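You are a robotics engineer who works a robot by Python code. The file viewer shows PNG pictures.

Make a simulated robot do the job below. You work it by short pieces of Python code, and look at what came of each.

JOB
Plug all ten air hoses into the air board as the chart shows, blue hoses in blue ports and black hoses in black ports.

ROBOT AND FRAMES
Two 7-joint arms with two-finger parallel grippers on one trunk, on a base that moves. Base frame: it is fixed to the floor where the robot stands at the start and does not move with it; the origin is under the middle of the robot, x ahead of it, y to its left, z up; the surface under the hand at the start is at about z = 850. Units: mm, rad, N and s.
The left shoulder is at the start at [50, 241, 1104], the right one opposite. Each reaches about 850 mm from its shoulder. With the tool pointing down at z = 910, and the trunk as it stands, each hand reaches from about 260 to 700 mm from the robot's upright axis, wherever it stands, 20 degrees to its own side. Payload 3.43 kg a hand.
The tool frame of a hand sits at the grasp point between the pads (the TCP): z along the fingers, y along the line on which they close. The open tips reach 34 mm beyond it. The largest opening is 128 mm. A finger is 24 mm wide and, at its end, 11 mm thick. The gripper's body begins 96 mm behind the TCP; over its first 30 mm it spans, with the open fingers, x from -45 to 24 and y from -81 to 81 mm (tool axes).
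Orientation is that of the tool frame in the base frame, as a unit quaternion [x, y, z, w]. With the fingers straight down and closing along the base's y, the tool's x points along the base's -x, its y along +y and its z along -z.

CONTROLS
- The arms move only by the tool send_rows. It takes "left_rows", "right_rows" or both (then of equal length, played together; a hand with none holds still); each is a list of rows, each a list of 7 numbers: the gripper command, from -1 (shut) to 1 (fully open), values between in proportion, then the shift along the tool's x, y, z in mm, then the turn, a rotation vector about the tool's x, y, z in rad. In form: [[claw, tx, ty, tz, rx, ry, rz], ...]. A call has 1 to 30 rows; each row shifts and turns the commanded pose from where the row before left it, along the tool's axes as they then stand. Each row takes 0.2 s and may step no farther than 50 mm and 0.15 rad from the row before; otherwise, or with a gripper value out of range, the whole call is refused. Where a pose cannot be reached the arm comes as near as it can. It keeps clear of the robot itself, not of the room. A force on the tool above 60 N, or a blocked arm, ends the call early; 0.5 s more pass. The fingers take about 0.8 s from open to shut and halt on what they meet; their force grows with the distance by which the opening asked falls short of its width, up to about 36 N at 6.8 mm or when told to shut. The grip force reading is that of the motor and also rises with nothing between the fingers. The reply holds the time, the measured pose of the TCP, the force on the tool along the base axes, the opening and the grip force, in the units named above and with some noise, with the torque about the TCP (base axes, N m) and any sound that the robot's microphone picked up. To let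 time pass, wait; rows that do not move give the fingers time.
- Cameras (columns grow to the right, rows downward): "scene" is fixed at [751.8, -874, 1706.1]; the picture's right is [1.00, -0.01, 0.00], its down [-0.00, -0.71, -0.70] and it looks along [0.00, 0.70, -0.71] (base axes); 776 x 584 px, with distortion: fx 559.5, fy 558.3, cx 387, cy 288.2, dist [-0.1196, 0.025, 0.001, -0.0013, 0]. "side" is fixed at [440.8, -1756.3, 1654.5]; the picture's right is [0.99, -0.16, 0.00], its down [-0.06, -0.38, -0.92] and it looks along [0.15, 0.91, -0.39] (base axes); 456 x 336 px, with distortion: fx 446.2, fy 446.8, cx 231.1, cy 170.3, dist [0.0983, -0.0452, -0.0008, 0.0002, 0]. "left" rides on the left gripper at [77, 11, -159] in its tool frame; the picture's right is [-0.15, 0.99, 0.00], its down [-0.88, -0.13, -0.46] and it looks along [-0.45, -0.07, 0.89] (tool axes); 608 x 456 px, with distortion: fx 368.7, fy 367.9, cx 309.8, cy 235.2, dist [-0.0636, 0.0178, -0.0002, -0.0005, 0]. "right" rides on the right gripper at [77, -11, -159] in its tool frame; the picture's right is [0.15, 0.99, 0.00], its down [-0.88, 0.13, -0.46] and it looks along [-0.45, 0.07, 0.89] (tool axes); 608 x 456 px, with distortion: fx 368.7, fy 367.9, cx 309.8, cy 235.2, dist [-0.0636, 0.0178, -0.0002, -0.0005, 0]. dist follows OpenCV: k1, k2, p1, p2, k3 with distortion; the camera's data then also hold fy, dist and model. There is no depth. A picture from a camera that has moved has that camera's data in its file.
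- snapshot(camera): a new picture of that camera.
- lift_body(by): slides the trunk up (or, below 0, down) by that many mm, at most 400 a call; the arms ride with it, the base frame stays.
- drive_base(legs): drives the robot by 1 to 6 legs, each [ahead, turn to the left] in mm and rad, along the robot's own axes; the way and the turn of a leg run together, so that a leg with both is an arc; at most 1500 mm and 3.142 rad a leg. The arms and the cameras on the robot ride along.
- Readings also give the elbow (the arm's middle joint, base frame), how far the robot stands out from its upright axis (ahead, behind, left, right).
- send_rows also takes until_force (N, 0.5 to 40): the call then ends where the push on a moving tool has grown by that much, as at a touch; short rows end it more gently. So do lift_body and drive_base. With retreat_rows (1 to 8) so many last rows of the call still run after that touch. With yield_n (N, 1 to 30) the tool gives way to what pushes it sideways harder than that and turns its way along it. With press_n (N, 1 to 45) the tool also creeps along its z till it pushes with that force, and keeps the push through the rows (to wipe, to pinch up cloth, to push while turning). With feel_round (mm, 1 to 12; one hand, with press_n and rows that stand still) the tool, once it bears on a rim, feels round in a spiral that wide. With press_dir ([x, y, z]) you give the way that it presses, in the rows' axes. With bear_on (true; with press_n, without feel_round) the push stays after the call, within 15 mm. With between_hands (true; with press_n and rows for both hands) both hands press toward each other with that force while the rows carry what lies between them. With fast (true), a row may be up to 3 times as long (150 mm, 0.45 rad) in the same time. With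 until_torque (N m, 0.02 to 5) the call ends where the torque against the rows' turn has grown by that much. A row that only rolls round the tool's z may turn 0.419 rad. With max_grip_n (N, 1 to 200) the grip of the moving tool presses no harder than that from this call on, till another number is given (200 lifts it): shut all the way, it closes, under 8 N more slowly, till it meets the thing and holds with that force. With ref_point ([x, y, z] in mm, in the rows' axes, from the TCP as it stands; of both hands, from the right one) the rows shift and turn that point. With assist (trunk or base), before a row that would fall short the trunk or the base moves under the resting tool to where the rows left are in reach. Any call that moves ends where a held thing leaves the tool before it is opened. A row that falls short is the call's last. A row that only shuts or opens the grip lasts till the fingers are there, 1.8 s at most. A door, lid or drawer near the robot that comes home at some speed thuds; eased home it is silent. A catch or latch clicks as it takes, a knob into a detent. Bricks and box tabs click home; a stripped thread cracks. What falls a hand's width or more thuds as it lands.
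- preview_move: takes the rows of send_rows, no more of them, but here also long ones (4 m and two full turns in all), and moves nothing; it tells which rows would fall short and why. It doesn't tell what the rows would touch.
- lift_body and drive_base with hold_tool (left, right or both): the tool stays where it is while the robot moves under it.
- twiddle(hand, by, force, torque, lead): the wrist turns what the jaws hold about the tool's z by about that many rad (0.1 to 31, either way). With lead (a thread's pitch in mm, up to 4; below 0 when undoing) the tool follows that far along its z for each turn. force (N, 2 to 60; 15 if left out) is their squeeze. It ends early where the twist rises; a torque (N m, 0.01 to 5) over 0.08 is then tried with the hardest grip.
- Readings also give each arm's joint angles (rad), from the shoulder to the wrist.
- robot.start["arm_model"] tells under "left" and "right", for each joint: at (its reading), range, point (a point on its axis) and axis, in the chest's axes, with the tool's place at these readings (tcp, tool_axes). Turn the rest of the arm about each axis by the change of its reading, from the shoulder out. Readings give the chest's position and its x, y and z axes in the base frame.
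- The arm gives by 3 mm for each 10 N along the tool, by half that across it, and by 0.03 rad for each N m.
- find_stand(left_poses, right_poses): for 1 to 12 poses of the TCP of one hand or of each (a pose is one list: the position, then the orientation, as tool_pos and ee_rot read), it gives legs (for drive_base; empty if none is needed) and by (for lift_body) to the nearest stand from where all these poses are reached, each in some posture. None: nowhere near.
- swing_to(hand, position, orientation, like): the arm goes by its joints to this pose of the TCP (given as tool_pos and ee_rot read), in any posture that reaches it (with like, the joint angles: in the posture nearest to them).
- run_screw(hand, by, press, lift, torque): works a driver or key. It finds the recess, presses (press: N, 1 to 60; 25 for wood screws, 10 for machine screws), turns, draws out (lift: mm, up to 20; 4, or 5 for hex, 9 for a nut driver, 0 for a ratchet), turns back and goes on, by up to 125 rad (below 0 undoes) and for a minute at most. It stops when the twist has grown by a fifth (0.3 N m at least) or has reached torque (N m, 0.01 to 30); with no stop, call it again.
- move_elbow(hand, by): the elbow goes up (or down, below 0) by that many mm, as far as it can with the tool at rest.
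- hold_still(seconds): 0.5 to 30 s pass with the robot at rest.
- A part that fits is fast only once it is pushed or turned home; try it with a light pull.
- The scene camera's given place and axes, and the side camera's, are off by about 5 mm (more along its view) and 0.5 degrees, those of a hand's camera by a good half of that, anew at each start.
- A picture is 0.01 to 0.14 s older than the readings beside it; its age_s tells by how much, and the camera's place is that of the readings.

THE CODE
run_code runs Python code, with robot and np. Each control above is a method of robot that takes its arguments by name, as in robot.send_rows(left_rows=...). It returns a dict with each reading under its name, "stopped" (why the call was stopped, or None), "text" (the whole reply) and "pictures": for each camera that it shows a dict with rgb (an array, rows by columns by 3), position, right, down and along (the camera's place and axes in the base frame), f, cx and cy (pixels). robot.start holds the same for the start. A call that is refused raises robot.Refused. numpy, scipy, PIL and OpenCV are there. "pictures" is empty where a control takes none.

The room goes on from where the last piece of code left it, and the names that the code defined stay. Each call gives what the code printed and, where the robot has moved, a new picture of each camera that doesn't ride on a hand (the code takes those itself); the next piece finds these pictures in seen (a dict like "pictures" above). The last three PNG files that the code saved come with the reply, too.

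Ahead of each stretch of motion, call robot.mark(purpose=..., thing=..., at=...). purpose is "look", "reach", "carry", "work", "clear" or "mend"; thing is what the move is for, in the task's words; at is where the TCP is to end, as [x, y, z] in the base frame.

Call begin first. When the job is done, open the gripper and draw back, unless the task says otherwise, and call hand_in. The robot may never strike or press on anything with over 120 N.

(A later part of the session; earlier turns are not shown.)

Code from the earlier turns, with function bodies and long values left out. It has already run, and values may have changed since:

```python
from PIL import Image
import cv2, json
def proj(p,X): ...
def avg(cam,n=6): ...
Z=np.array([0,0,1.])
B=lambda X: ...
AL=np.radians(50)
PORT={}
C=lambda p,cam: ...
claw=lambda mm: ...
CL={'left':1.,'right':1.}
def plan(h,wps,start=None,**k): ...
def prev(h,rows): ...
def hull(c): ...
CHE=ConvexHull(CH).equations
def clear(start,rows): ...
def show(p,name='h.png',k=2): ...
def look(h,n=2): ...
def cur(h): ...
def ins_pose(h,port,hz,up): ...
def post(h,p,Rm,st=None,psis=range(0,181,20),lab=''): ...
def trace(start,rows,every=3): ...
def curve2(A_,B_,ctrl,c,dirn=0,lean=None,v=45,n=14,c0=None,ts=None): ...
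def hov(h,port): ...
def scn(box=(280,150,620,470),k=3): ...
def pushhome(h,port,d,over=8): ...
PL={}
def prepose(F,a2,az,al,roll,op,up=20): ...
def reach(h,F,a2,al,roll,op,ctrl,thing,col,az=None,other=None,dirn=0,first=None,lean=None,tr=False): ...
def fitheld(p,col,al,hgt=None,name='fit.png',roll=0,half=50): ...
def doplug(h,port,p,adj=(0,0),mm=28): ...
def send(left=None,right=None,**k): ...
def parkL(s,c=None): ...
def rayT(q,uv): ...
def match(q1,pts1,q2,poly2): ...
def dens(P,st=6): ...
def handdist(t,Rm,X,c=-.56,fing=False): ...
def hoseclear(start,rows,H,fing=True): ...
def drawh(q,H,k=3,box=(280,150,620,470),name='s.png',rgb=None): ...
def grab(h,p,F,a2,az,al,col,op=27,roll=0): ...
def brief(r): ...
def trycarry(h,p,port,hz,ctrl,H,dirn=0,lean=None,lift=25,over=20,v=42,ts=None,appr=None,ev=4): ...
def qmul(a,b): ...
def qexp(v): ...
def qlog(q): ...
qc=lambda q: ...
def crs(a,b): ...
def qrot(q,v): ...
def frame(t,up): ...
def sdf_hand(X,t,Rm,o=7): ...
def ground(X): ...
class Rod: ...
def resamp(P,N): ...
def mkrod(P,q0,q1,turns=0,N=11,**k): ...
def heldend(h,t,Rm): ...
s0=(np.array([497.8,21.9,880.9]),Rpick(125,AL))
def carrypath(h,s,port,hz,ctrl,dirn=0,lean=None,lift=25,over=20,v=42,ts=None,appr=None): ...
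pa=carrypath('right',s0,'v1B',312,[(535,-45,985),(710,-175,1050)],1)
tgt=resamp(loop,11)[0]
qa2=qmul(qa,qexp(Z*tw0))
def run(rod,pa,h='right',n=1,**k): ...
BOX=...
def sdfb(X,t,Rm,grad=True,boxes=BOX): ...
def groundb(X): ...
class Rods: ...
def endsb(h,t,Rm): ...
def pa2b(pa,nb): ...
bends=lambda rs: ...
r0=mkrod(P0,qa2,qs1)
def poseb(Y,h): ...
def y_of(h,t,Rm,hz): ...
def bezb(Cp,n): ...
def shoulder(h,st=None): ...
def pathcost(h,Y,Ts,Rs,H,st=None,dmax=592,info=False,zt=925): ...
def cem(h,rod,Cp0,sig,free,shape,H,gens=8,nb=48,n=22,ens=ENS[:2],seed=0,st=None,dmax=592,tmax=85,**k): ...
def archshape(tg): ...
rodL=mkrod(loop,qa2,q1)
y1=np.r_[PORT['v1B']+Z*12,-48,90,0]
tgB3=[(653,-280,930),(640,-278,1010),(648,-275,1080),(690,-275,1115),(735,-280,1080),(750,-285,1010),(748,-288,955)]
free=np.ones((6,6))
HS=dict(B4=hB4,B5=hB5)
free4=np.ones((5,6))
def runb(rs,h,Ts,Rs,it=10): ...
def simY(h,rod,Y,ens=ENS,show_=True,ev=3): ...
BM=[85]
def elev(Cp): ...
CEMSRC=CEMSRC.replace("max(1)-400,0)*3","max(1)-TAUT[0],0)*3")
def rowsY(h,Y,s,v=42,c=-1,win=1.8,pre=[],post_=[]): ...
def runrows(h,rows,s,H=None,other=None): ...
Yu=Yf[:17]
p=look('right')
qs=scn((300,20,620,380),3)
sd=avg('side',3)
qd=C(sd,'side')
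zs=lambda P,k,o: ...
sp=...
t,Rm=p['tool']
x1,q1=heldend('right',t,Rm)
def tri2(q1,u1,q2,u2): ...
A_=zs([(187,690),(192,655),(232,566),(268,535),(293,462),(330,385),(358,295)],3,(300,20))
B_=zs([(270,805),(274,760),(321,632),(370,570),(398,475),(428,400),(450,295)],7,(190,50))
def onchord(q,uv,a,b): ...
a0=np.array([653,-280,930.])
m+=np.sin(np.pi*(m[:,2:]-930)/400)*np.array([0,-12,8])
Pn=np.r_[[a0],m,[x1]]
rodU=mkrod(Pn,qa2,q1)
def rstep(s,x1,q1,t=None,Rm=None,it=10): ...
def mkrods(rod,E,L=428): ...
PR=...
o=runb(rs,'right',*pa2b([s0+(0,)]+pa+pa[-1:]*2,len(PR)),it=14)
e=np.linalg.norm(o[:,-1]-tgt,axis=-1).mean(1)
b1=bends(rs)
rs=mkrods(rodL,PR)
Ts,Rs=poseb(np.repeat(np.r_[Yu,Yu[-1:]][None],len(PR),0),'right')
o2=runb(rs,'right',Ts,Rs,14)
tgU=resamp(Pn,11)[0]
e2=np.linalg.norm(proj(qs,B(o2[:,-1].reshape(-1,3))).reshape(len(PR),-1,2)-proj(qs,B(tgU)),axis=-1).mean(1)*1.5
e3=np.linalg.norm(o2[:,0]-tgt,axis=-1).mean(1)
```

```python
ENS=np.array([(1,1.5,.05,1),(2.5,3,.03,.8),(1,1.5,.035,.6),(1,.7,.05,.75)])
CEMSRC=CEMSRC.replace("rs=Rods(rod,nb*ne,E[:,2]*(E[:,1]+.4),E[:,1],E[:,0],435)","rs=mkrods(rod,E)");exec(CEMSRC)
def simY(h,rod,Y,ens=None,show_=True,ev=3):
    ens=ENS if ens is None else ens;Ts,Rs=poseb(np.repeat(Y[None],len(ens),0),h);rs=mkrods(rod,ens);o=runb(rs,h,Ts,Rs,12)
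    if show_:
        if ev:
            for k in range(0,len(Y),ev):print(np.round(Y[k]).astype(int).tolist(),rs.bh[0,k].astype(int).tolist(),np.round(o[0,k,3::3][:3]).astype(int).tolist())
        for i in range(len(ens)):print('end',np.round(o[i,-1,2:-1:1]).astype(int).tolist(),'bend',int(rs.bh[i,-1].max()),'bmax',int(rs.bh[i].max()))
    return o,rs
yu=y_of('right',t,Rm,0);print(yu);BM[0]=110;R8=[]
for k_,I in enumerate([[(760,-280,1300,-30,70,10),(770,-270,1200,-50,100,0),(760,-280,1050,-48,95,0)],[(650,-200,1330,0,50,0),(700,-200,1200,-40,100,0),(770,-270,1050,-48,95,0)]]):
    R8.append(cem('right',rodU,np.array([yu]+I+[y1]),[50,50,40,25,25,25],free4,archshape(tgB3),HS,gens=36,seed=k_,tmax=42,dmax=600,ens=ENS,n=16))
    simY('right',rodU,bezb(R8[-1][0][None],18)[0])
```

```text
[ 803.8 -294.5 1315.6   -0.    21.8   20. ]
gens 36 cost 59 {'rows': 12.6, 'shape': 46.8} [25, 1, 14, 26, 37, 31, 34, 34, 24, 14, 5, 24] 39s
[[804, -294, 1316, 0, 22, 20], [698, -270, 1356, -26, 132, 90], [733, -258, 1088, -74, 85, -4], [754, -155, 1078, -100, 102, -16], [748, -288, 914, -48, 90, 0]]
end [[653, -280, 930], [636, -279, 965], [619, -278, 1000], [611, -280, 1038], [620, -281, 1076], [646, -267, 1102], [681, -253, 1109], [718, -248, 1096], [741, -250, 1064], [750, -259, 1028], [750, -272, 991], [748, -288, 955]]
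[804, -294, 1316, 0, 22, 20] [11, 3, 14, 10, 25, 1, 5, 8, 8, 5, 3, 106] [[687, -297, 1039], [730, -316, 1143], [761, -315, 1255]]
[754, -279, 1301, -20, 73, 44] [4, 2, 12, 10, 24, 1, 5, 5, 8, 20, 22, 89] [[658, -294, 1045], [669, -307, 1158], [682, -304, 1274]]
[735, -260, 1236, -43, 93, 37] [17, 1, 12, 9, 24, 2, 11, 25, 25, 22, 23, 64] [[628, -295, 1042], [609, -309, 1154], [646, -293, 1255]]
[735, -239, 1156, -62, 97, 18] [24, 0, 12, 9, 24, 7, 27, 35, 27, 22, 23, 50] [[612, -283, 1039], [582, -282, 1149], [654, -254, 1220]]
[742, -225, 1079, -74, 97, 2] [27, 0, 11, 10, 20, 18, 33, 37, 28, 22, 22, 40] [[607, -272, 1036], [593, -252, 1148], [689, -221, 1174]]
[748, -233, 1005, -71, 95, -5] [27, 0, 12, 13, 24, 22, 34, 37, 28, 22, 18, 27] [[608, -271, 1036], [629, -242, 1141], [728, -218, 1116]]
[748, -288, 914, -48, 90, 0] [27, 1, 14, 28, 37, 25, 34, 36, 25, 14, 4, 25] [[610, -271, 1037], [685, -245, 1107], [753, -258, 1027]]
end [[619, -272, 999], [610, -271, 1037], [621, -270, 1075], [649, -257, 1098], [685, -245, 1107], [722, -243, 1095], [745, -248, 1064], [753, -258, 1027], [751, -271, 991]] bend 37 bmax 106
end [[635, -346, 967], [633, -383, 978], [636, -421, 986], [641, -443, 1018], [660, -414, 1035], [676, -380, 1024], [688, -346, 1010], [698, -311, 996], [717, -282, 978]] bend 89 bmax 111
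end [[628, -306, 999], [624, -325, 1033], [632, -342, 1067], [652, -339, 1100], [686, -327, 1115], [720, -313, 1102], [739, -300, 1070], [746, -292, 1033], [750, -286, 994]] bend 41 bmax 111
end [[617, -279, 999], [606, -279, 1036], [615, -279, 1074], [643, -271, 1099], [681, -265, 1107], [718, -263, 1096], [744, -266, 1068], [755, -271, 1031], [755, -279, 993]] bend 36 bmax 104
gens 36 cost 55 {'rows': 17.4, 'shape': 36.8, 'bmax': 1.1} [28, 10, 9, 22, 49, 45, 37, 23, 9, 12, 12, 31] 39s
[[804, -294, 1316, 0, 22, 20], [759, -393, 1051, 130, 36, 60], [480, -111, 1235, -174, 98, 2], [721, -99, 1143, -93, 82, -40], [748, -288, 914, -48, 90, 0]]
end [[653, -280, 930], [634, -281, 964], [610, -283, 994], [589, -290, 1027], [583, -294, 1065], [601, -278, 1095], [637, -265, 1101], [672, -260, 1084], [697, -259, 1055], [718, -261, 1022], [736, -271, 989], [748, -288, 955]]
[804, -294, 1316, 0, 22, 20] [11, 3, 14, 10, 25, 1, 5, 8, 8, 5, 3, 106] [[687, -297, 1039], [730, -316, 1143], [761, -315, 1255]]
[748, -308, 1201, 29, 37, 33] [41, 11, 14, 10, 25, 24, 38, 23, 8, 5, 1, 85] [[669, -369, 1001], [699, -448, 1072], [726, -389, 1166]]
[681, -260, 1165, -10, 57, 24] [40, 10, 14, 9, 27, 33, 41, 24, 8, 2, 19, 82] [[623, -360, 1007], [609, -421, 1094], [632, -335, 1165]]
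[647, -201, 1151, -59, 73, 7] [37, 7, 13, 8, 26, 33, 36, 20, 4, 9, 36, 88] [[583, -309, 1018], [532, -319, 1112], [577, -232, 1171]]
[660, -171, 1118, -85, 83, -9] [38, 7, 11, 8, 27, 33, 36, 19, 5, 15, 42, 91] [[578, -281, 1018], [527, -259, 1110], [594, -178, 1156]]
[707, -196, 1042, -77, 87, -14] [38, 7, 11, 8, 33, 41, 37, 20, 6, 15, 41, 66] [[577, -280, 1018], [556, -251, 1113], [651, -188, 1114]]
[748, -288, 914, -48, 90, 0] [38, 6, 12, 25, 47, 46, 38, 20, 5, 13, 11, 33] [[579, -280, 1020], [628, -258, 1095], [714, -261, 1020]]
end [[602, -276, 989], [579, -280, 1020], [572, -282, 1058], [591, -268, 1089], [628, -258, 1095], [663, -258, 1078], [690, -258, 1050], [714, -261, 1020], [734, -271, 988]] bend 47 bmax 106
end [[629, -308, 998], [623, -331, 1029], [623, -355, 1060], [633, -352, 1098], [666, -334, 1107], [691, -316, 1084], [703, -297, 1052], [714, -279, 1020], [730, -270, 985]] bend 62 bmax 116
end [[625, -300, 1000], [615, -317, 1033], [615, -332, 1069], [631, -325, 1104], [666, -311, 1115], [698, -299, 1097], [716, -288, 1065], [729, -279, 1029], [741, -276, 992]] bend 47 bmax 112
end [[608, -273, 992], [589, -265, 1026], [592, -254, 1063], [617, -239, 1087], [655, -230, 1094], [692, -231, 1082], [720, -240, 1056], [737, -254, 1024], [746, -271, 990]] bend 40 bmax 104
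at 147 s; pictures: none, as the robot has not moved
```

```python
tgB3=[(653,-280,930),(635,-275,1010),(642,-265,1080),(688,-260,1113),(735,-268,1080),(750,-280,1010),(748,-288,955)];BM[0]=120
R9=cem('right',rodU,np.array([yu,(720,-230,1340,-20,70,30),(660,-170,1280,-50,110,10),(730,-200,1150,-70,100,0),(755,-230,1050,-65,95,-5),y1]),[45,50,35,25,25,25],free,archshape(tgB3),HS,gens=70,seed=5,tmax=85,dmax=602,ens=ENS,n=16)
simY('right',rodU,bezb(R9[0][None],18)[0],ev=2)
```

```text
gens 70 cost 32 {'rows': 13.7, 'shape': 15.1, 'bmax': 3.2} [22, 3, 16, 26, 26, 32, 40, 33, 23, 12, 6, 18] 73s
[[804, -294, 1316, 0, 22, 20], [502, -243, 1341, -19, 41, 70], [589, -143, 1296, -75, 120, 1], [689, -162, 1188, -65, 99, -13], [757, -246, 1309, -90, 86, -11], [748, -288, 914, -48, 90, 0]]
end [[653, -280, 930], [639, -274, 966], [624, -267, 1001], [618, -264, 1039], [630, -265, 1076], [655, -258, 1105], [692, -253, 1116], [728, -255, 1100], [749, -260, 1068], [755, -267, 1030], [753, -276, 992], [748, -288, 955]]
[804, -294, 1316, 0, 22, 20] [11, 3, 14, 10, 25, 1, 5, 8, 8, 5, 3, 106] [[687, -297, 1039], [730, -316, 1143], [761, -315, 1255]]
[679, -262, 1321, -14, 38, 35] [3, 3, 14, 9, 28, 10, 4, 8, 7, 4, 30, 105] [[661, -293, 1045], [667, -302, 1156], [643, -280, 1268]]
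[623, -229, 1313, -30, 58, 33] [14, 0, 13, 9, 23, 7, 4, 3, 2, 7, 31, 114] [[633, -275, 1044], [615, -269, 1156], [586, -244, 1266]]
[613, -204, 1295, -45, 76, 23] [18, 0, 12, 9, 23, 6, 5, 2, 4, 12, 36, 121] [[627, -266, 1042], [603, -250, 1152], [574, -217, 1260]]
[630, -191, 1272, -57, 88, 11] [21, 1, 12, 9, 23, 6, 5, 5, 15, 21, 37, 116] [[623, -261, 1041], [596, -237, 1149], [577, -197, 1255]]
[661, -192, 1247, -66, 94, 1] [21, 2, 12, 9, 23, 6, 7, 14, 23, 23, 37, 105] [[622, -259, 1040], [594, -231, 1147], [598, -190, 1251]]
[696, -207, 1216, -70, 95, -5] [21, 2, 12, 9, 22, 5, 12, 24, 26, 23, 37, 90] [[622, -258, 1040], [596, -230, 1147], [629, -195, 1245]]
[725, -231, 1168, -71, 92, -7] [22, 2, 12, 9, 22, 4, 24, 33, 27, 24, 37, 66] [[621, -259, 1040], [597, -232, 1148], [663, -209, 1228]]
[744, -261, 1079, -64, 90, -5] [23, 2, 12, 9, 19, 16, 40, 36, 27, 24, 35, 29] [[618, -260, 1039], [607, -236, 1151], [708, -234, 1178]]
[748, -288, 914, -48, 90, 0] [23, 2, 16, 28, 23, 29, 40, 36, 25, 12, 4, 19] [[621, -260, 1039], [698, -248, 1115], [758, -267, 1030]]
end [[626, -264, 1001], [621, -260, 1039], [635, -260, 1076], [661, -253, 1104], [698, -248, 1115], [734, -252, 1100], [754, -259, 1068], [758, -267, 1030], [754, -276, 992]] bend 40 bmax 121
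end [[640, -275, 1007], [648, -278, 1044], [673, -284, 1074], [699, -270, 1100], [733, -254, 1108], [767, -246, 1091], [783, -247, 1055], [780, -254, 1017], [766, -268, 984]] bend 42 bmax 132
end [[632, -277, 1005], [634, -282, 1043], [655, -288, 1076], [684, -283, 1101], [721, -274, 1112], [756, -269, 1097], [775, -267, 1063], [776, -269, 1025], [766, -275, 988]] bend 39 bmax 131
end [[620, -268, 999], [608, -263, 1036], [616, -262, 1074], [644, -260, 1102], [682, -259, 1110], [718, -262, 1097], [744, -268, 1068], [755, -275, 1032], [754, -282, 993]] bend 32 bmax 116
at 147 s; pictures: none, as the robot has not moved
```

```python
def carryY(h,p,port,Cp,thing,H=None,purpose='carry',n=30,other=None,pre=[]):
    s=p['tool'];Y=bezb(np.array(Cp)[None],n)[0];hp,hR=ins_pose(h,port,Y[-1,3],9);Y=Y[:-1];Y=Y[:max(i for i in range(len(Y)) if Y[i,2]>PORT[port][2]+24)+1]
    rows=rowsY(h,Y,s,pre=pre,post_=[(hp+Z*12,hR,-1,36),(hp,hR,-1,18)]);robot.mark(purpose=purpose,thing=thing,at=B(hp).tolist())
    r=runrows(h,rows,s,H,other);return hov(h,port)
p=carryY('right',p,'v1B',R9[0],'blue gripper hose to valve 1',HS)
sd=avg('side',3);Image.fromarray(cv2.resize(sd['rgb'][100:220,200:320],None,fx=7,fy=7,interpolation=cv2.INTER_CUBIC)).save('a.png')
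```

```text
max u 920 min z 923.8 chart 125
hose clearance {'B4': (60, 'body', 24), 'B5': (25, 'body', 24)}
24 rows: every row is in reach
t 152.5 []
   right [ 763.6 -306.3  958.3] F [ 0.6 -0.2 -1.4] open 14.4 q [1.6, 0.44, -1.87, 0.6, -0.62, 1.52, 1.41] elb [ 611.6 -586.2 1174. ]
pnp [-1.5 -0.3 -0.7  0.4 -0.4 -0.1] [('gripK', 0.2), ('swivelB', 0.1), ('v1B', 0.1), ('v1K', 0.2), ('v2B', 0.1), ('v2K', 0.1)]
port seen-model [-0. -0.  0.] score 67 tip-port(model) [-2.  -2.5  8.8] axis [   0.6    0.1 -100. ]
at 152 s; pictures: scene, side, h.png, a.png
```

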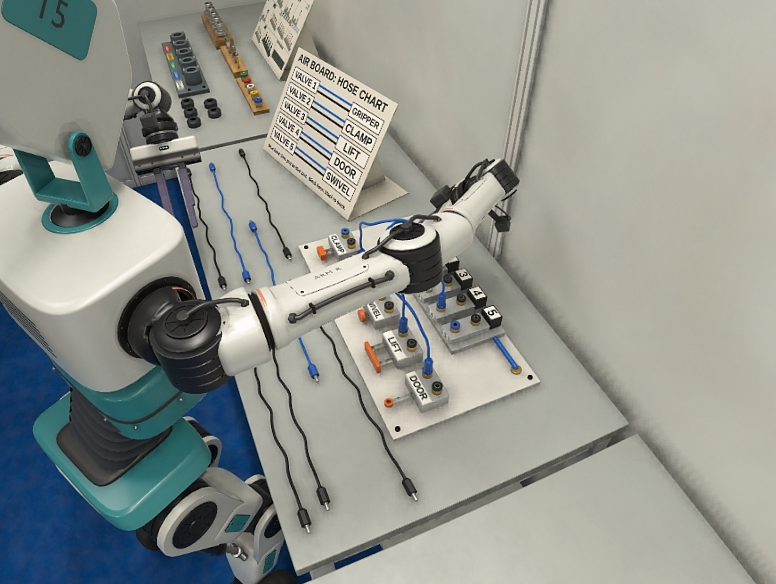

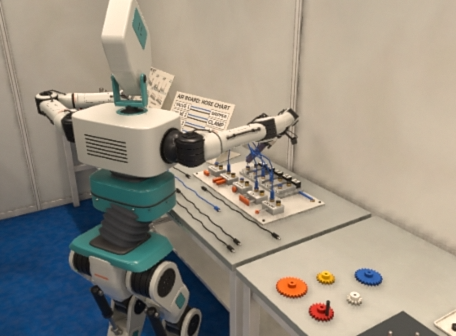

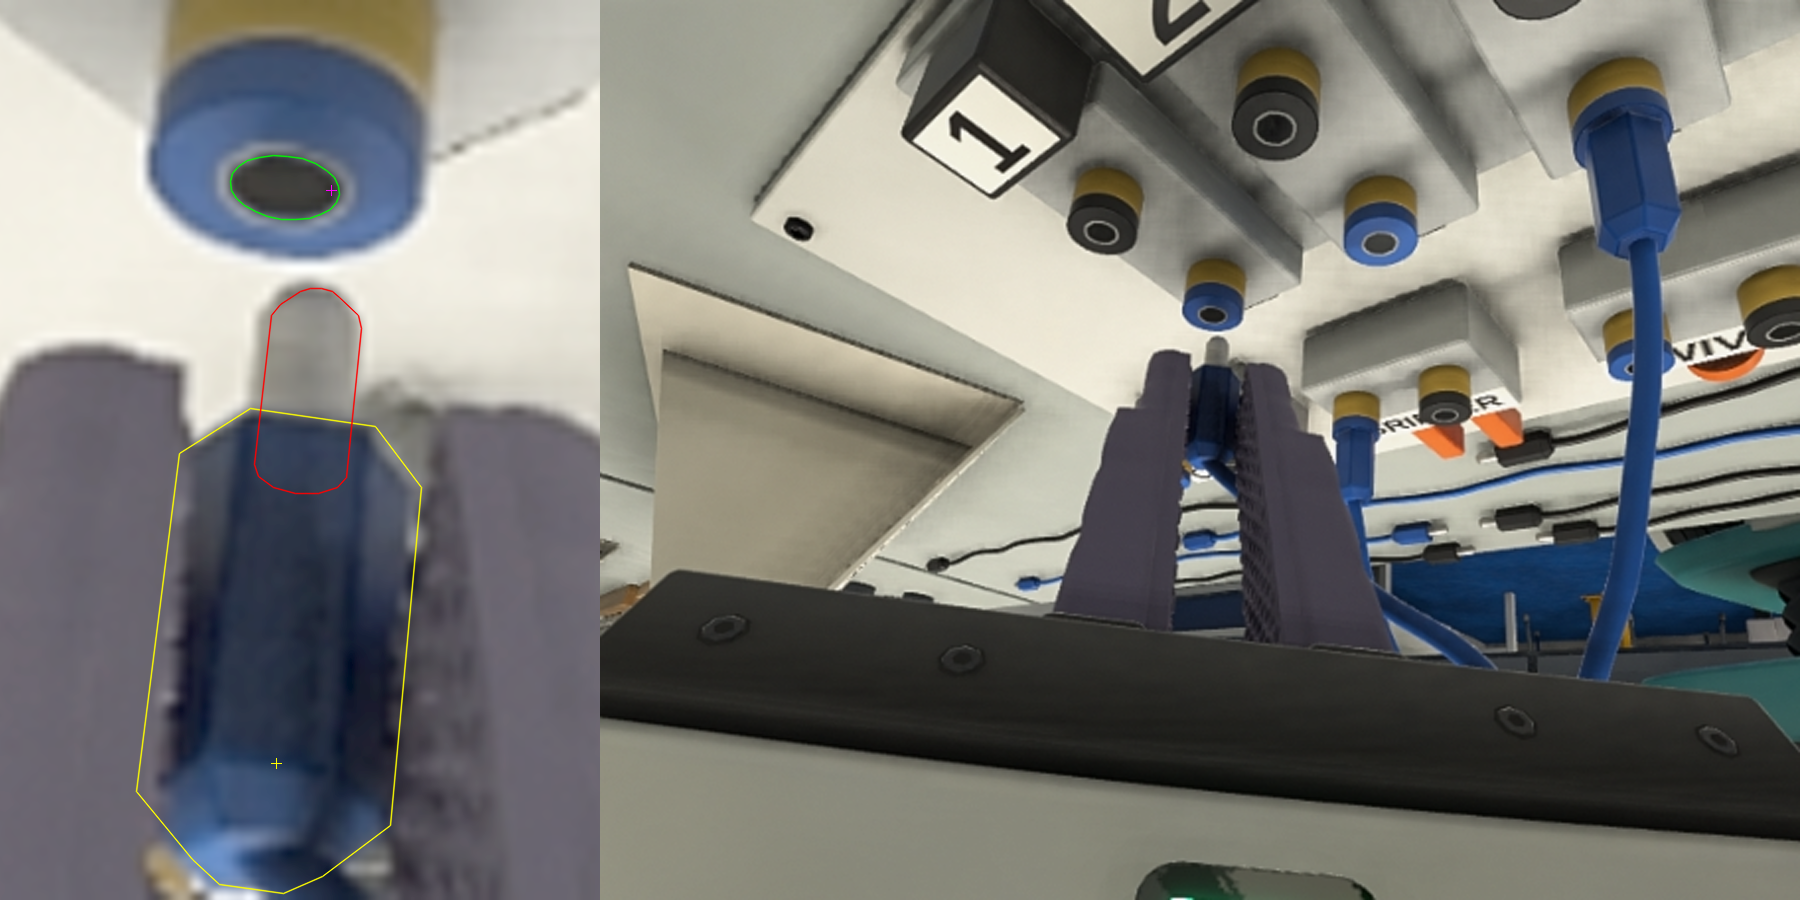

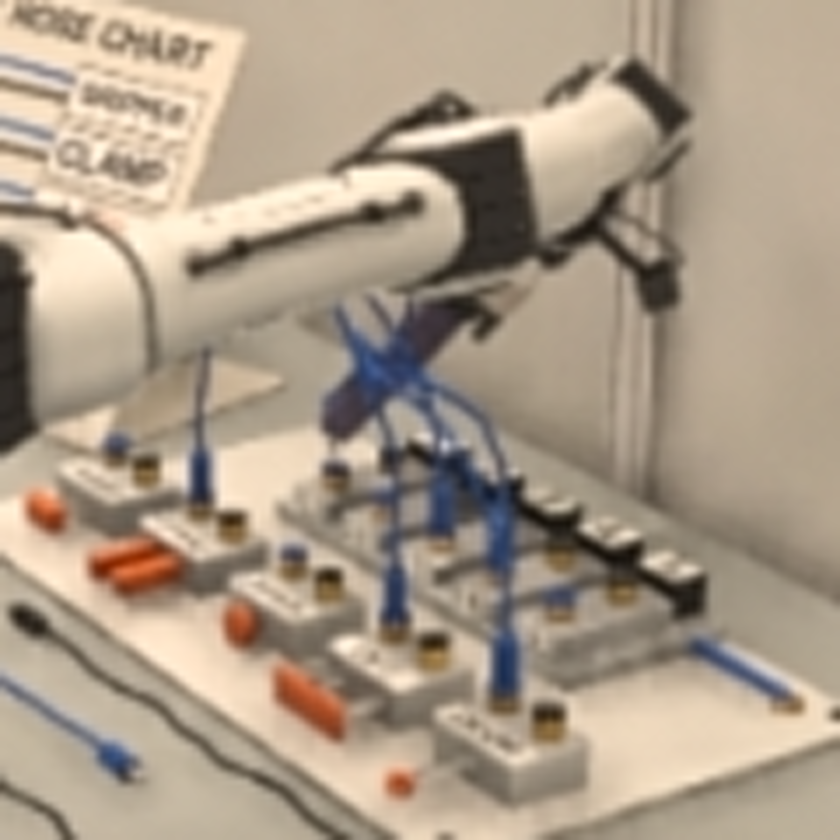

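```python
ok=doplug('right','v1B',p);p=look('right');show(p);print(ok)
```

```text
t 154.2 []
   right [ 765.5 -304.   943.6] F [-3.4 -1.1  4.4] open 14.4 q [1.56, 0.4, -1.86, 0.5, -0.62, 1.55, 1.36] elb [ 606.7 -566.3 1164.8]
tip-port [ 0.6  0.9 -5. ]
t 155.8 ['heard: snap']
   right [ 764.9 -304.7  935.4] F [-0.9 -0.8 18.7] open 14.4 q [1.53, 0.38, -1.86, 0.46, -0.61, 1.55, 1.33] elb [ 608.9 -563.4 1154.9]
tip-port [  0.2   0.7 -12.5] heard snap
pnp [-0.5 -0.6 -0.4  0.2 -1.3 -0.2] [('gripK', 0.4), ('swivelB', 0.2), ('v1K', 0.1), ('v2B', 0.0), ('v2K', 0.1), ('v3K', 0.0)]
face-port [-0.2 -0.4 -0.4]
t 156.4 []
   right [ 764.3 -305.   935.4] F [-1.5 -0.  -5.1] open 14.4 q [1.55, 0.39, -1.86, 0.49, -0.63, 1.54, 1.36] elb [ 607.5 -567.2 1157.7]
pull -5.1 tip-port [  0.9   0.2 -13. ]
t 157.6 []
   right [ 764.5 -305.   935.7] F [ 1.   0.1 -0.4] open 28.3 q [1.54, 0.39, -1.86, 0.49, -0.63, 1.54, 1.36] elb [ 609.9 -565.  1162.3]
True
at 158 s; pictures: scene, side, h.png
```

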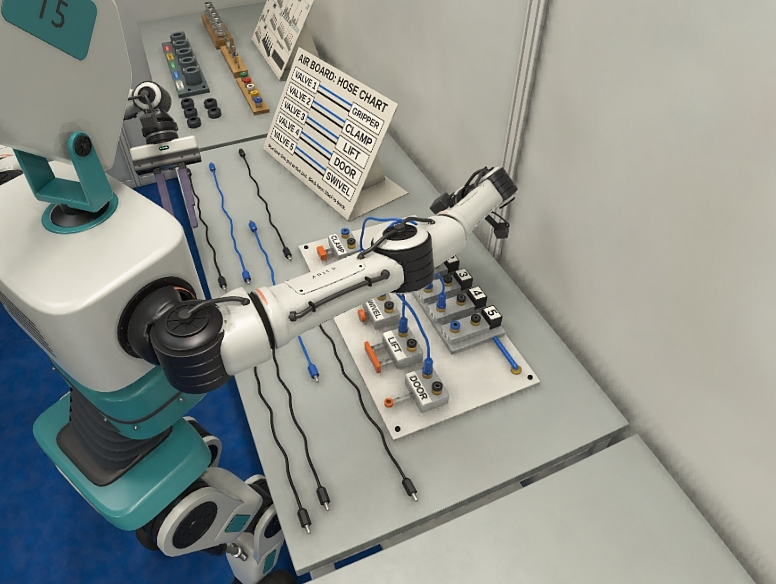

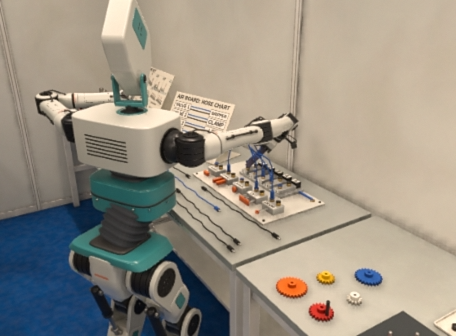

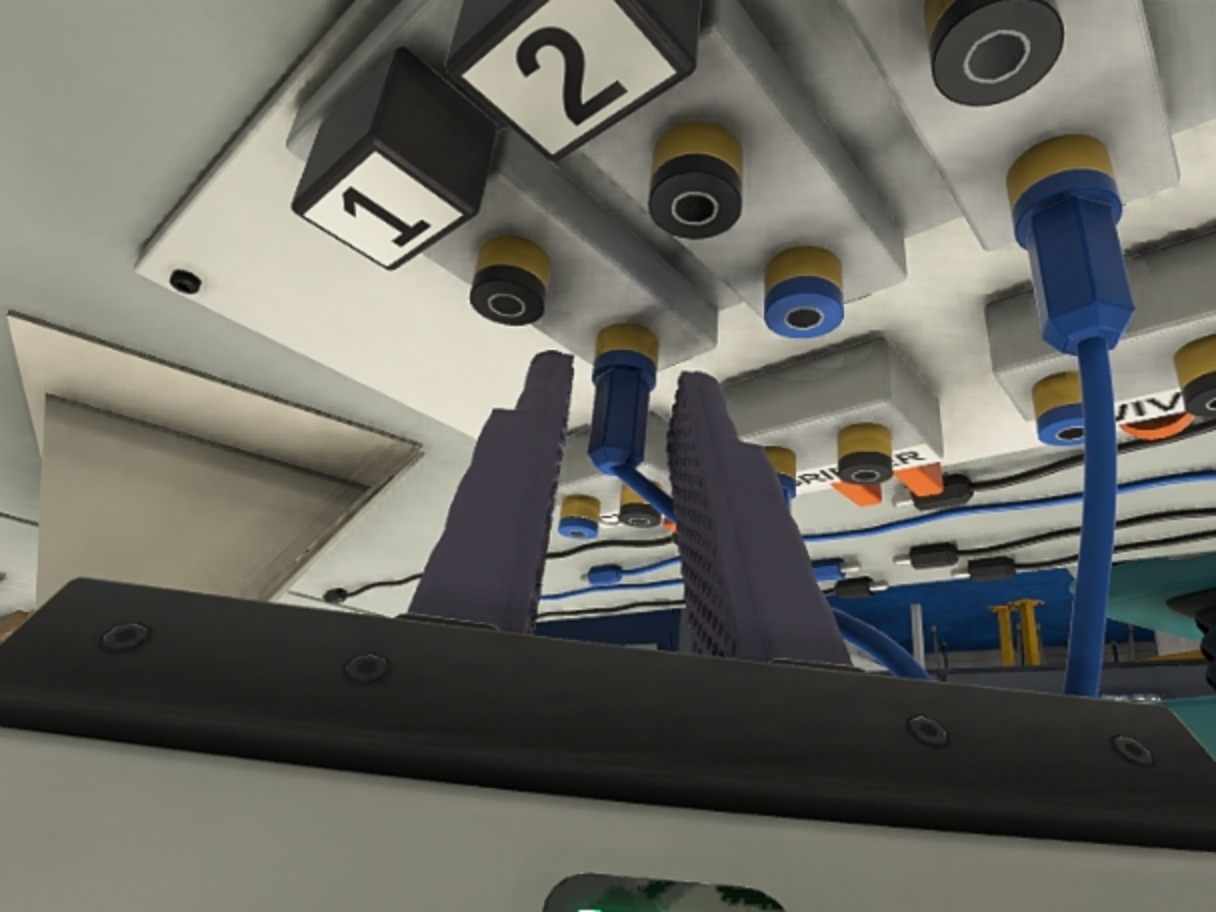

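```python
def poseY(h,y):
    a,b=poseb(np.array(y,float)[None],h);return a[0],b[0]
sR=p['tool'];A_=(sR[0]-sR[1][:,2]*48+Z*6,sR[1]);PKR=poseY('right',(735,-320,1165,-55,82,0))
wR=[(A_[0],A_[1],CL['right'],28)]+curve2(A_,PKR,[(800,-345,1070),(785,-335,1165)],CL['right'],v=40)
rowsR=plan('right',wR,start=sR,win=1.8,wmax=.145);clear(sR,rowsR);trace(sR,rowsR,2);hoseclear(sR,rowsR,HS);prev('right',rowsR)
F,a2=PL['K5r'];sL=cur('left');gp,gR,pre=prepose(F,a2,a2,AL,0,28)
wps=curve2(sL,(pre+Z*18,gR),[(470,-150,1000)],claw(28))+[(pre,gR,claw(28),20)];rows=plan('left',wps,start=sL,win=1.8,wmax=.145);clear(sL,rows);trace(sL,rows,2);prev('left',rows);post('left',gp,gR)
```

```text
max u 947 min z 907.6 chart 169
   2 tip [ 761.4 -300.7  932.6] wrist [ 877.6 -428.  1140.5]
   4 tip [ 778.3 -320.2  989.5] wrist [ 890.9 -446.5 1199.9]
   6 tip [ 784.9 -331.5 1062.8] wrist [ 889.7 -455.7 1278.5]
   8 tip [ 774.9 -332.  1132.6] wrist [ 869.9 -453.3 1354.3]
   10 tip [ 742.  -321.5 1180.4] wrist [ 825.9 -439.3 1408.3]
hose clearance {'B4': (57, 'body', 1), 'B5': (23, 'body', 1)}
11 rows: right hand would fall short: row 5 (row 5: joint 4 at its end (1 is at the shoulder); short by 24.0 mm and 0.017 rad; another posture of the arm reaches the last pose; with assist the robot looks for a place from which the rows are in reach)
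max u 584 min z 876.2 chart 113
   2 tip [ 362.9 -152.5  995.5] wrist [ 368.8   32.2 1192.4]
   4 tip [ 436.4 -149.8  978.4] wrist [ 439.4   43.3 1167.1]
   6 tip [ 498.2 -146.   935.2] wrist [ 497.9   56.2 1114.1]
   8 tip [ 522.4 -143.8  890.2] wrist [ 520.4   63.  1063.7]
9 rows: every row is in reach
 left d 537
   psi 20 m 0.02 [0.78, 0.19, -0.29, 1.13, -1.87, 1.98, -1.55] elb [243.8 -43.9 969.4]
   psi 40 m 0.21 [0.86, 0.35, -0.61, 1.13, -1.57, 1.8, -1.52] elb [228.   -2.4 993.9]
   psi 60 m 0.40 [1.0, 0.48, -0.97, 1.13, -1.28, 1.61, -1.55] elb [ 220.8   31.1 1031.4]
   psi 80 m 0.57 [1.2, 0.55, -1.36, 1.13, -0.98, 1.44, -1.63] elb [ 223.2   52.4 1077.4]
   psi 100 m 0.71 [1.41, 0.55, -1.77, 1.13, -0.66, 1.3, -1.76] elb [ 234.8   58.9 1126.3]
   psi 120 m 0.40 [1.6, 0.48, -2.17, 1.13, -0.31, 1.21, -1.94] elb [ 254.3   50.  1172.3]
   psi 140 m 0.04 [1.75, 0.35, -2.52, 1.13, 0.06, 1.19, -2.14] elb [ 279.3   26.7 1209.8]
at 158 s; pictures: scene, side
```

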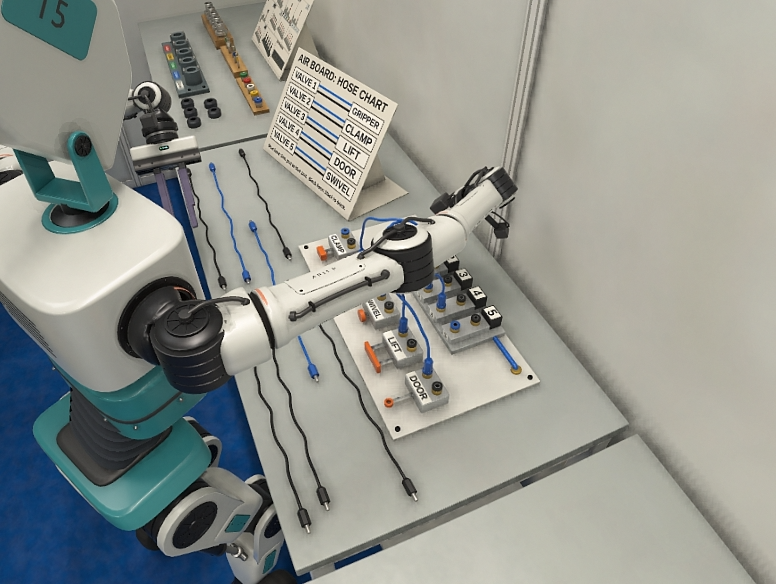

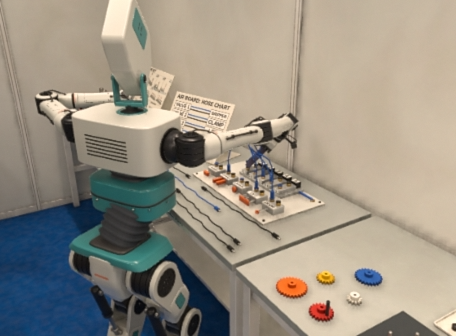

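```python
hB3=dens([(748,-288,930),(735,-318,962),(727,-342,1003),(733,-348,1050),(722,-330,1090),(680,-305,1097),(651,-290,1040),(653,-280,930)]);HS['B3']=hB3
def freepath(h,Cp0,sig,H,free=None,gens=40,nb=160,n=24,seed=0,dmax=596,st=None,extra=None,**k):
    rng=np.random.default_rng(seed);mu=np.array(Cp0,float)
    if free is None:free=np.ones_like(mu);free[0]=free[-1]=0
    sg=np.array(sig,float)*free;best=(1e9,mu)
    for g_ in range(gens):
        Cp=mu+sg*rng.standard_normal((nb,)+mu.shape);Cp[0]=mu;Cp[1]=best[1];Y=bezb(Cp,n);Ts,Rs=poseb(Y,h);c=pathcost(h,Y,Ts,Rs,H,st,dmax,**k)
        c['smooth']=np.linalg.norm(np.diff(Cp*[1,1,1,3,3,3],2,axis=1),axis=-1).sum(1)*.003
        if extra:c['x']=extra(Y,Ts,Rs)
        tot=sum(c.values());od=np.argsort(tot);i=od[0]
        if tot[i]<best[0]:best=(tot[i],Cp[i].copy(),{kk:round(float(v[i]),1) for kk,v in c.items() if v[i]>.05})
        el=Cp[od[:nb//8]];mu=el.mean(0);sg=.6*sg+.4*el.std(0)*1.05*free
    print('cost %.0f'%best[0],best[2],np.round(best[1]).astype(int).tolist());return best[1]
def pathcost(h,Y,Ts,Rs,H,st=None,dmax=592,info=False,zt=925,fw=20,mg=15):
    nb,n=Y.shape[:2];hl=hull(-.77);Hh=Ts[:,:,None]+hl@Rs.transpose(0,1,3,2);W=Ts-236*Rs[...,2];S=shoulder(h,st);dv=W-S;d=np.linalg.norm(dv,axis=-1);rl=lambda x:np.maximum(x,0)
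    c={'reach':rl(d-np.maximum(dmax,np.maximum(d[:,:1],d[:,-1:]).clip(0,606))).max(1)*2+rl(260-d).max(1),'wall':rl(Hh[...,0].max((1,2))-940)*3,'chart':rl(40-(Hh@CHE[:,:3].T+CHE[:,3]).max(-1).min((1,2)))*3}
    c['q6']=rl(np.degrees(np.arccos(np.clip((dv*Rs[...,2]).sum(-1)/d,-1,1)))-108).max(1)*2
    lo=np.minimum(Hh[...,2].min(-1),Y[...,2]);da=np.linalg.norm(Y[...,:2]-Y[:,:1,:2],axis=-1);db=np.linalg.norm(Y[...,:2]-Y[:,-1:,:2],axis=-1)
    need=np.minimum(np.minimum(lo[:,:1]+da*1.0,lo[:,-1:]+db*.8),np.where((Y[...,0]>590)&(Y[...,1]<-130),zt,885));c['low']=rl(need-lo).max(1)*2
    if H:
        X=np.concatenate([x[::3] for x in H.values()]);bx=np.r_[BOX[[0,1,2,4]],[[[-12,-fw,-96],[12,fw,34]],[[0,-8,20],[16,8,50]]]];sd_=sdfb(np.broadcast_to(X,(nb*n,)+X.shape),Ts.reshape(-1,3),Rs.reshape(-1,3,3),False,bx).reshape(nb,n,-1)
        v_=rl(np.minimum(mg,np.minimum(sd_[:,-1:],sd_[:,:1]))-sd_).max(-1);c['hoses']=v_.max(1)*.7+v_.sum(1)*.15
        a=X[None,None]-W[:,:,None];f=np.clip(-(a*dv[:,:,None]).sum(-1)/d[...,None]**2,0,.5);da_=np.linalg.norm(a+f[...,None]*dv[:,:,None],axis=-1).min(-1);c['arm']=rl(np.minimum(55,np.minimum(da_[:,-1:],da_[:,:1]))-da_).max(1)*.7
    rel=np.einsum('bnji,bnjk->bnik',Rs[:,:-1],Rs[:,1:]);an=np.arccos(np.clip((np.trace(rel,axis1=2,axis2=3)-1)/2,-1,1));ds=np.linalg.norm(np.diff(Ts,axis=1),axis=-1)
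    c['rows']=(np.maximum(an/.145,ds/42)+.15*(an/.145+ds/42)).sum(1)*.55
    return c
A_=(sR[0]-sR[1][:,2]*26+Z*8,sR[1]);ya=y_of('right',*A_,-48);print(ya)
Cr=freepath('right',[ya,(775,-315,1000,-55,75,0),(770,-315,1120,-50,60,0),(700,-300,1170,-30,60,0)],[25,25,30,15,15,15],HS,fw=26,gens=25)
rowsR=rowsY('right',bezb(Cr[None],16)[0],sR,c=CL['right'],pre=[(A_[0],A_[1],CL['right'],24)],v=40);clear(sR,rowsR);trace(sR,rowsR,2);hoseclear(sR,rowsR,HS);prev('right',rowsR)
```

```text
[ 760.  -299.7  917.2  -47.9   89.7   -0.3]
cost 33 {'q6': 27.7, 'rows': 4.6, 'smooth': 0.3} [[760, -300, 917, -48, 90, 0], [805, -294, 1014, -47, 76, 7], [753, -297, 1091, -39, 68, 4], [700, -300, 1170, -30, 60, 0]]
max u 933 min z 906.9 chart 148
   2 tip [ 759.3 -296.9  932.4] wrist [ 874.  -423.4 1141.6]
   4 tip [ 774.  -297.1  994.4] wrist [ 865.5 -408.2 1222.8]
   6 tip [ 764.3 -294.7 1064. ] wrist [ 833.2 -379.3 1310.9]
   8 tip [ 733.7 -294.5 1127.5] wrist [ 787.9 -349.3 1386.2]
   10 tip [ 698.2 -295.4 1180.8] wrist [ 740.6 -322.8 1446. ]
hose clearance {'B4': (57, 'body', 1), 'B5': (22, 'body', 1), 'B3': (-3, 'f1', 2)}
11 rows: every row is in reach
at 158 s; pictures: scene, side
```

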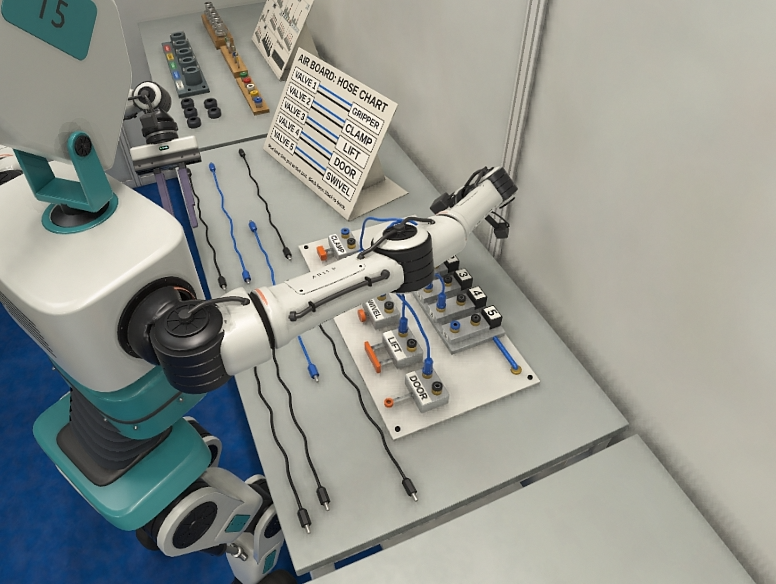

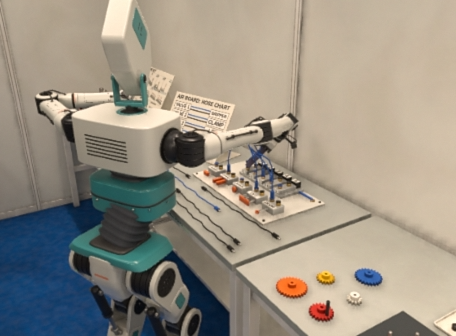

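```python
p,F,a2=reach('left',F,a2,AL,0,28,[(470,-150,1000)],'black hose for the gripper','K',other=rowsR);show(p)
pr=look('right');show(pr,'b.png')
```

```text
max u 584 min z 876.2 chart 113
9 rows: every row is in reach
t 160.3 []
   left [ 522.9 -117.2  909. ] F [ 0.7  0.  -1.2] open 28.3 q [1.43, 0.58, -1.71, 1.15, -0.69, 1.36, -1.71] elb [ 230.5   65.2 1132.3]
   right [ 699.8 -299.4 1227.8] F [ 0.2  0.1 -0.9] open 28.2 q [2.17, 0.17, -1.95, 0.56, -0.84, 1.95, 1.48] elb [ 543.1 -524.8 1342.2]
plug face [ 521.6 -155.4  856.8] az 269.5 score 1042
at 161 s; pictures: scene, side, fit.png, h.png, b.png
```

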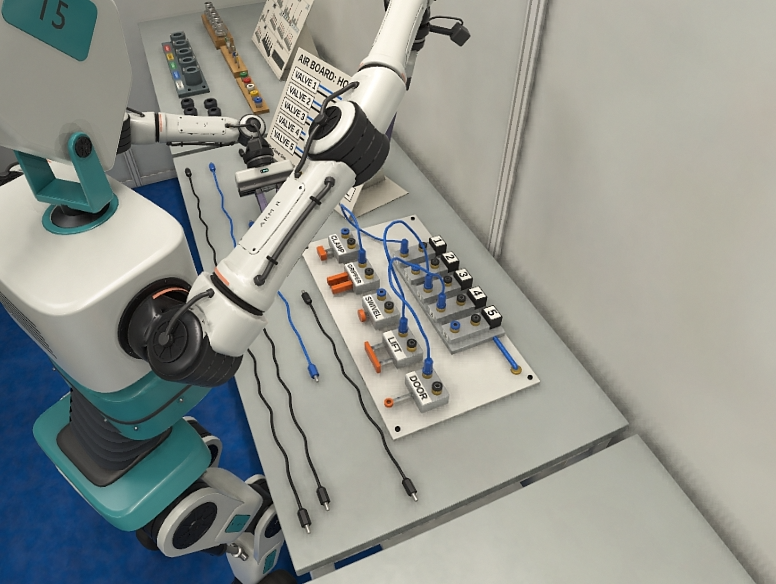

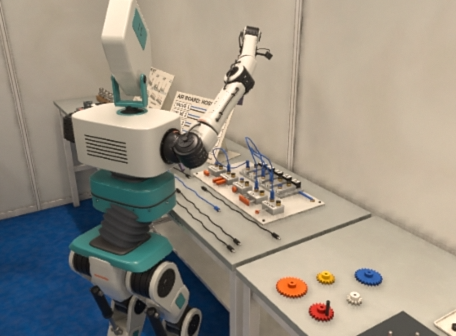

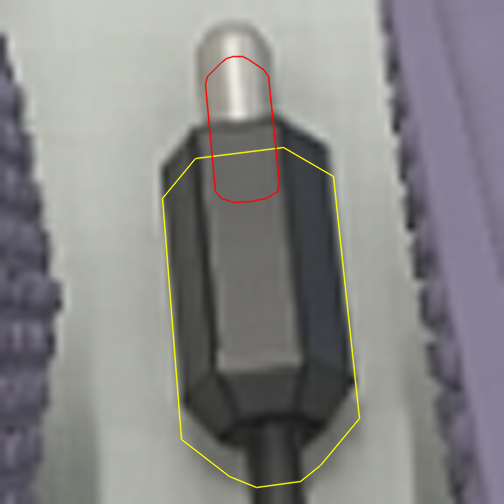

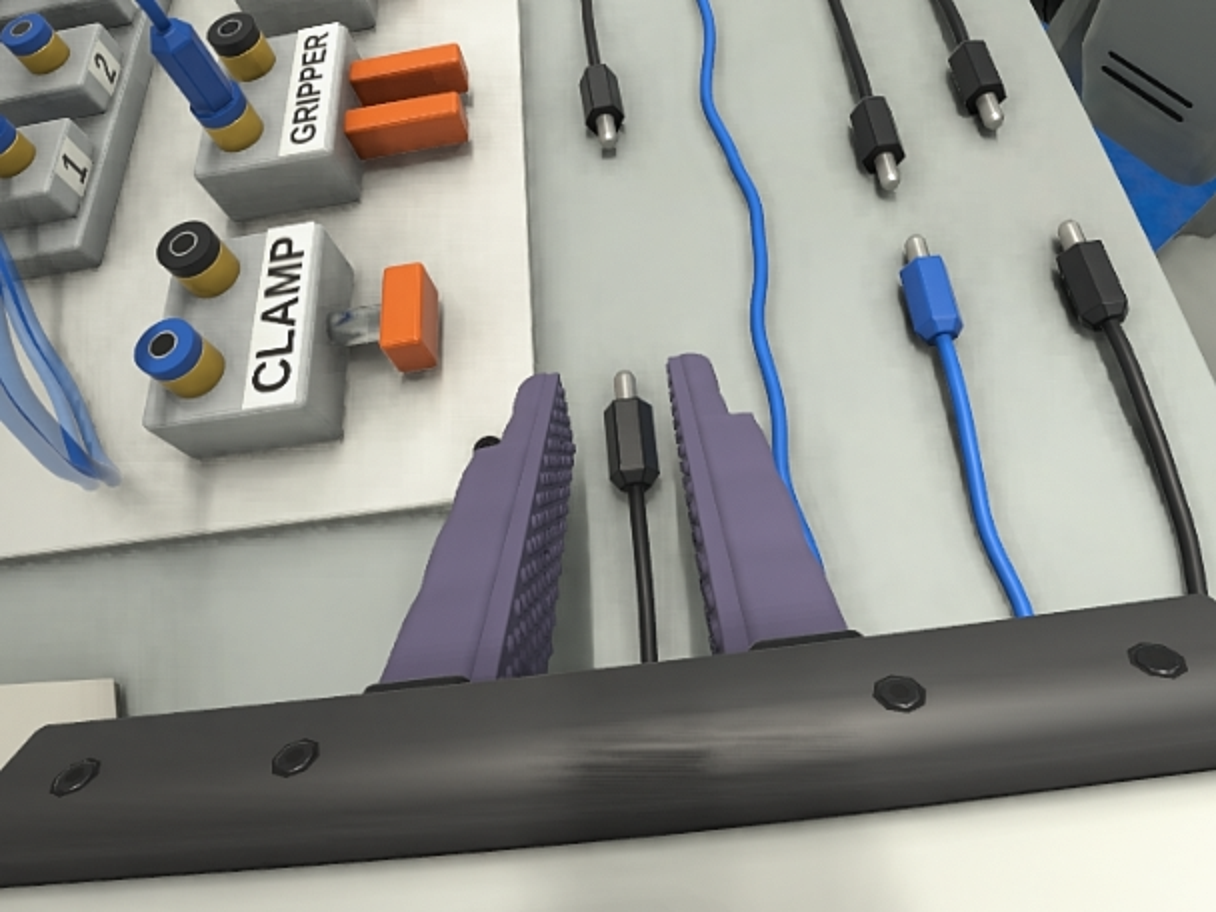

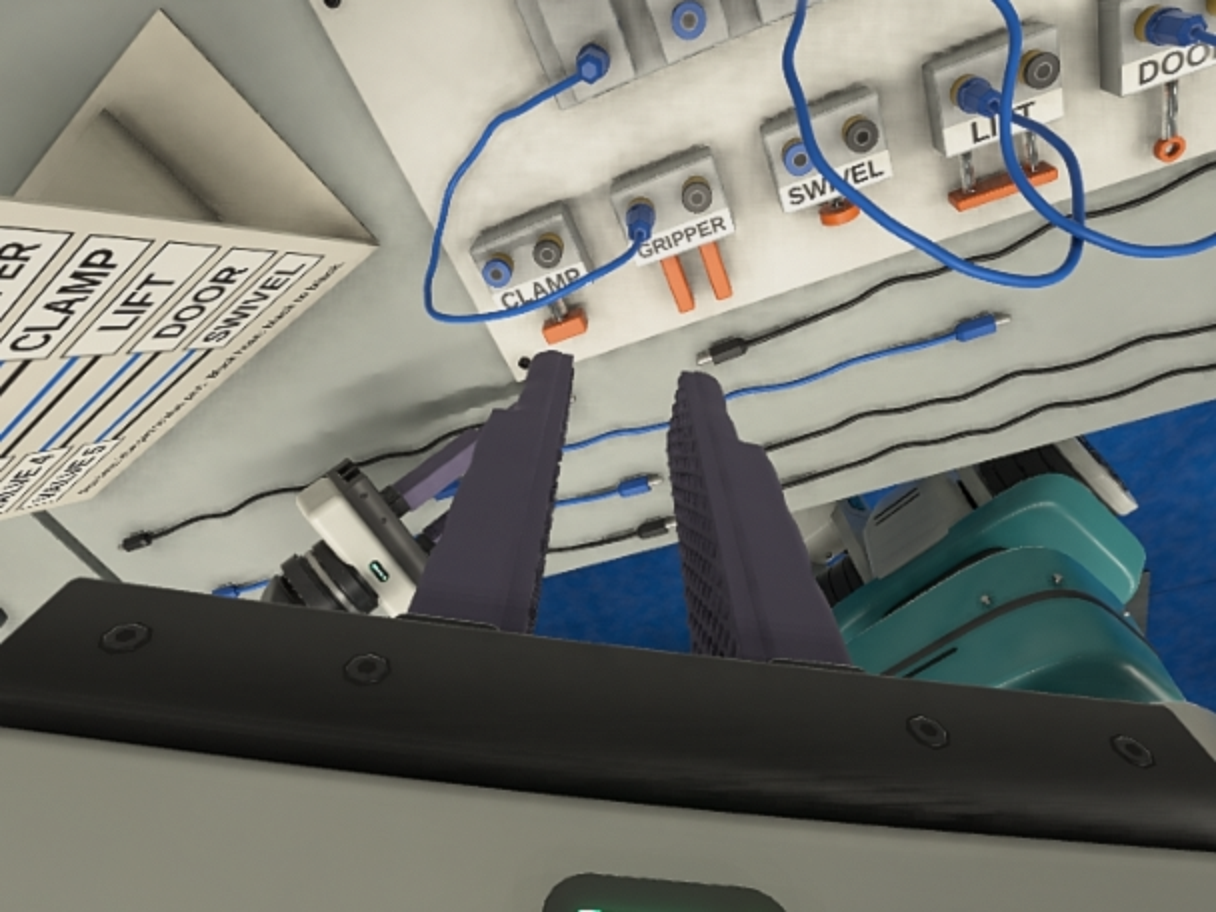

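```python
pr=look('right');p=look('left');qs=scn((290,160,500,340),5);sd=avg('side',3);qd=C(sd,'side');show(pr,'b.png');show(p,'h.png')
```

```text
at 161 s; pictures: s.png, b.png, h.png
```

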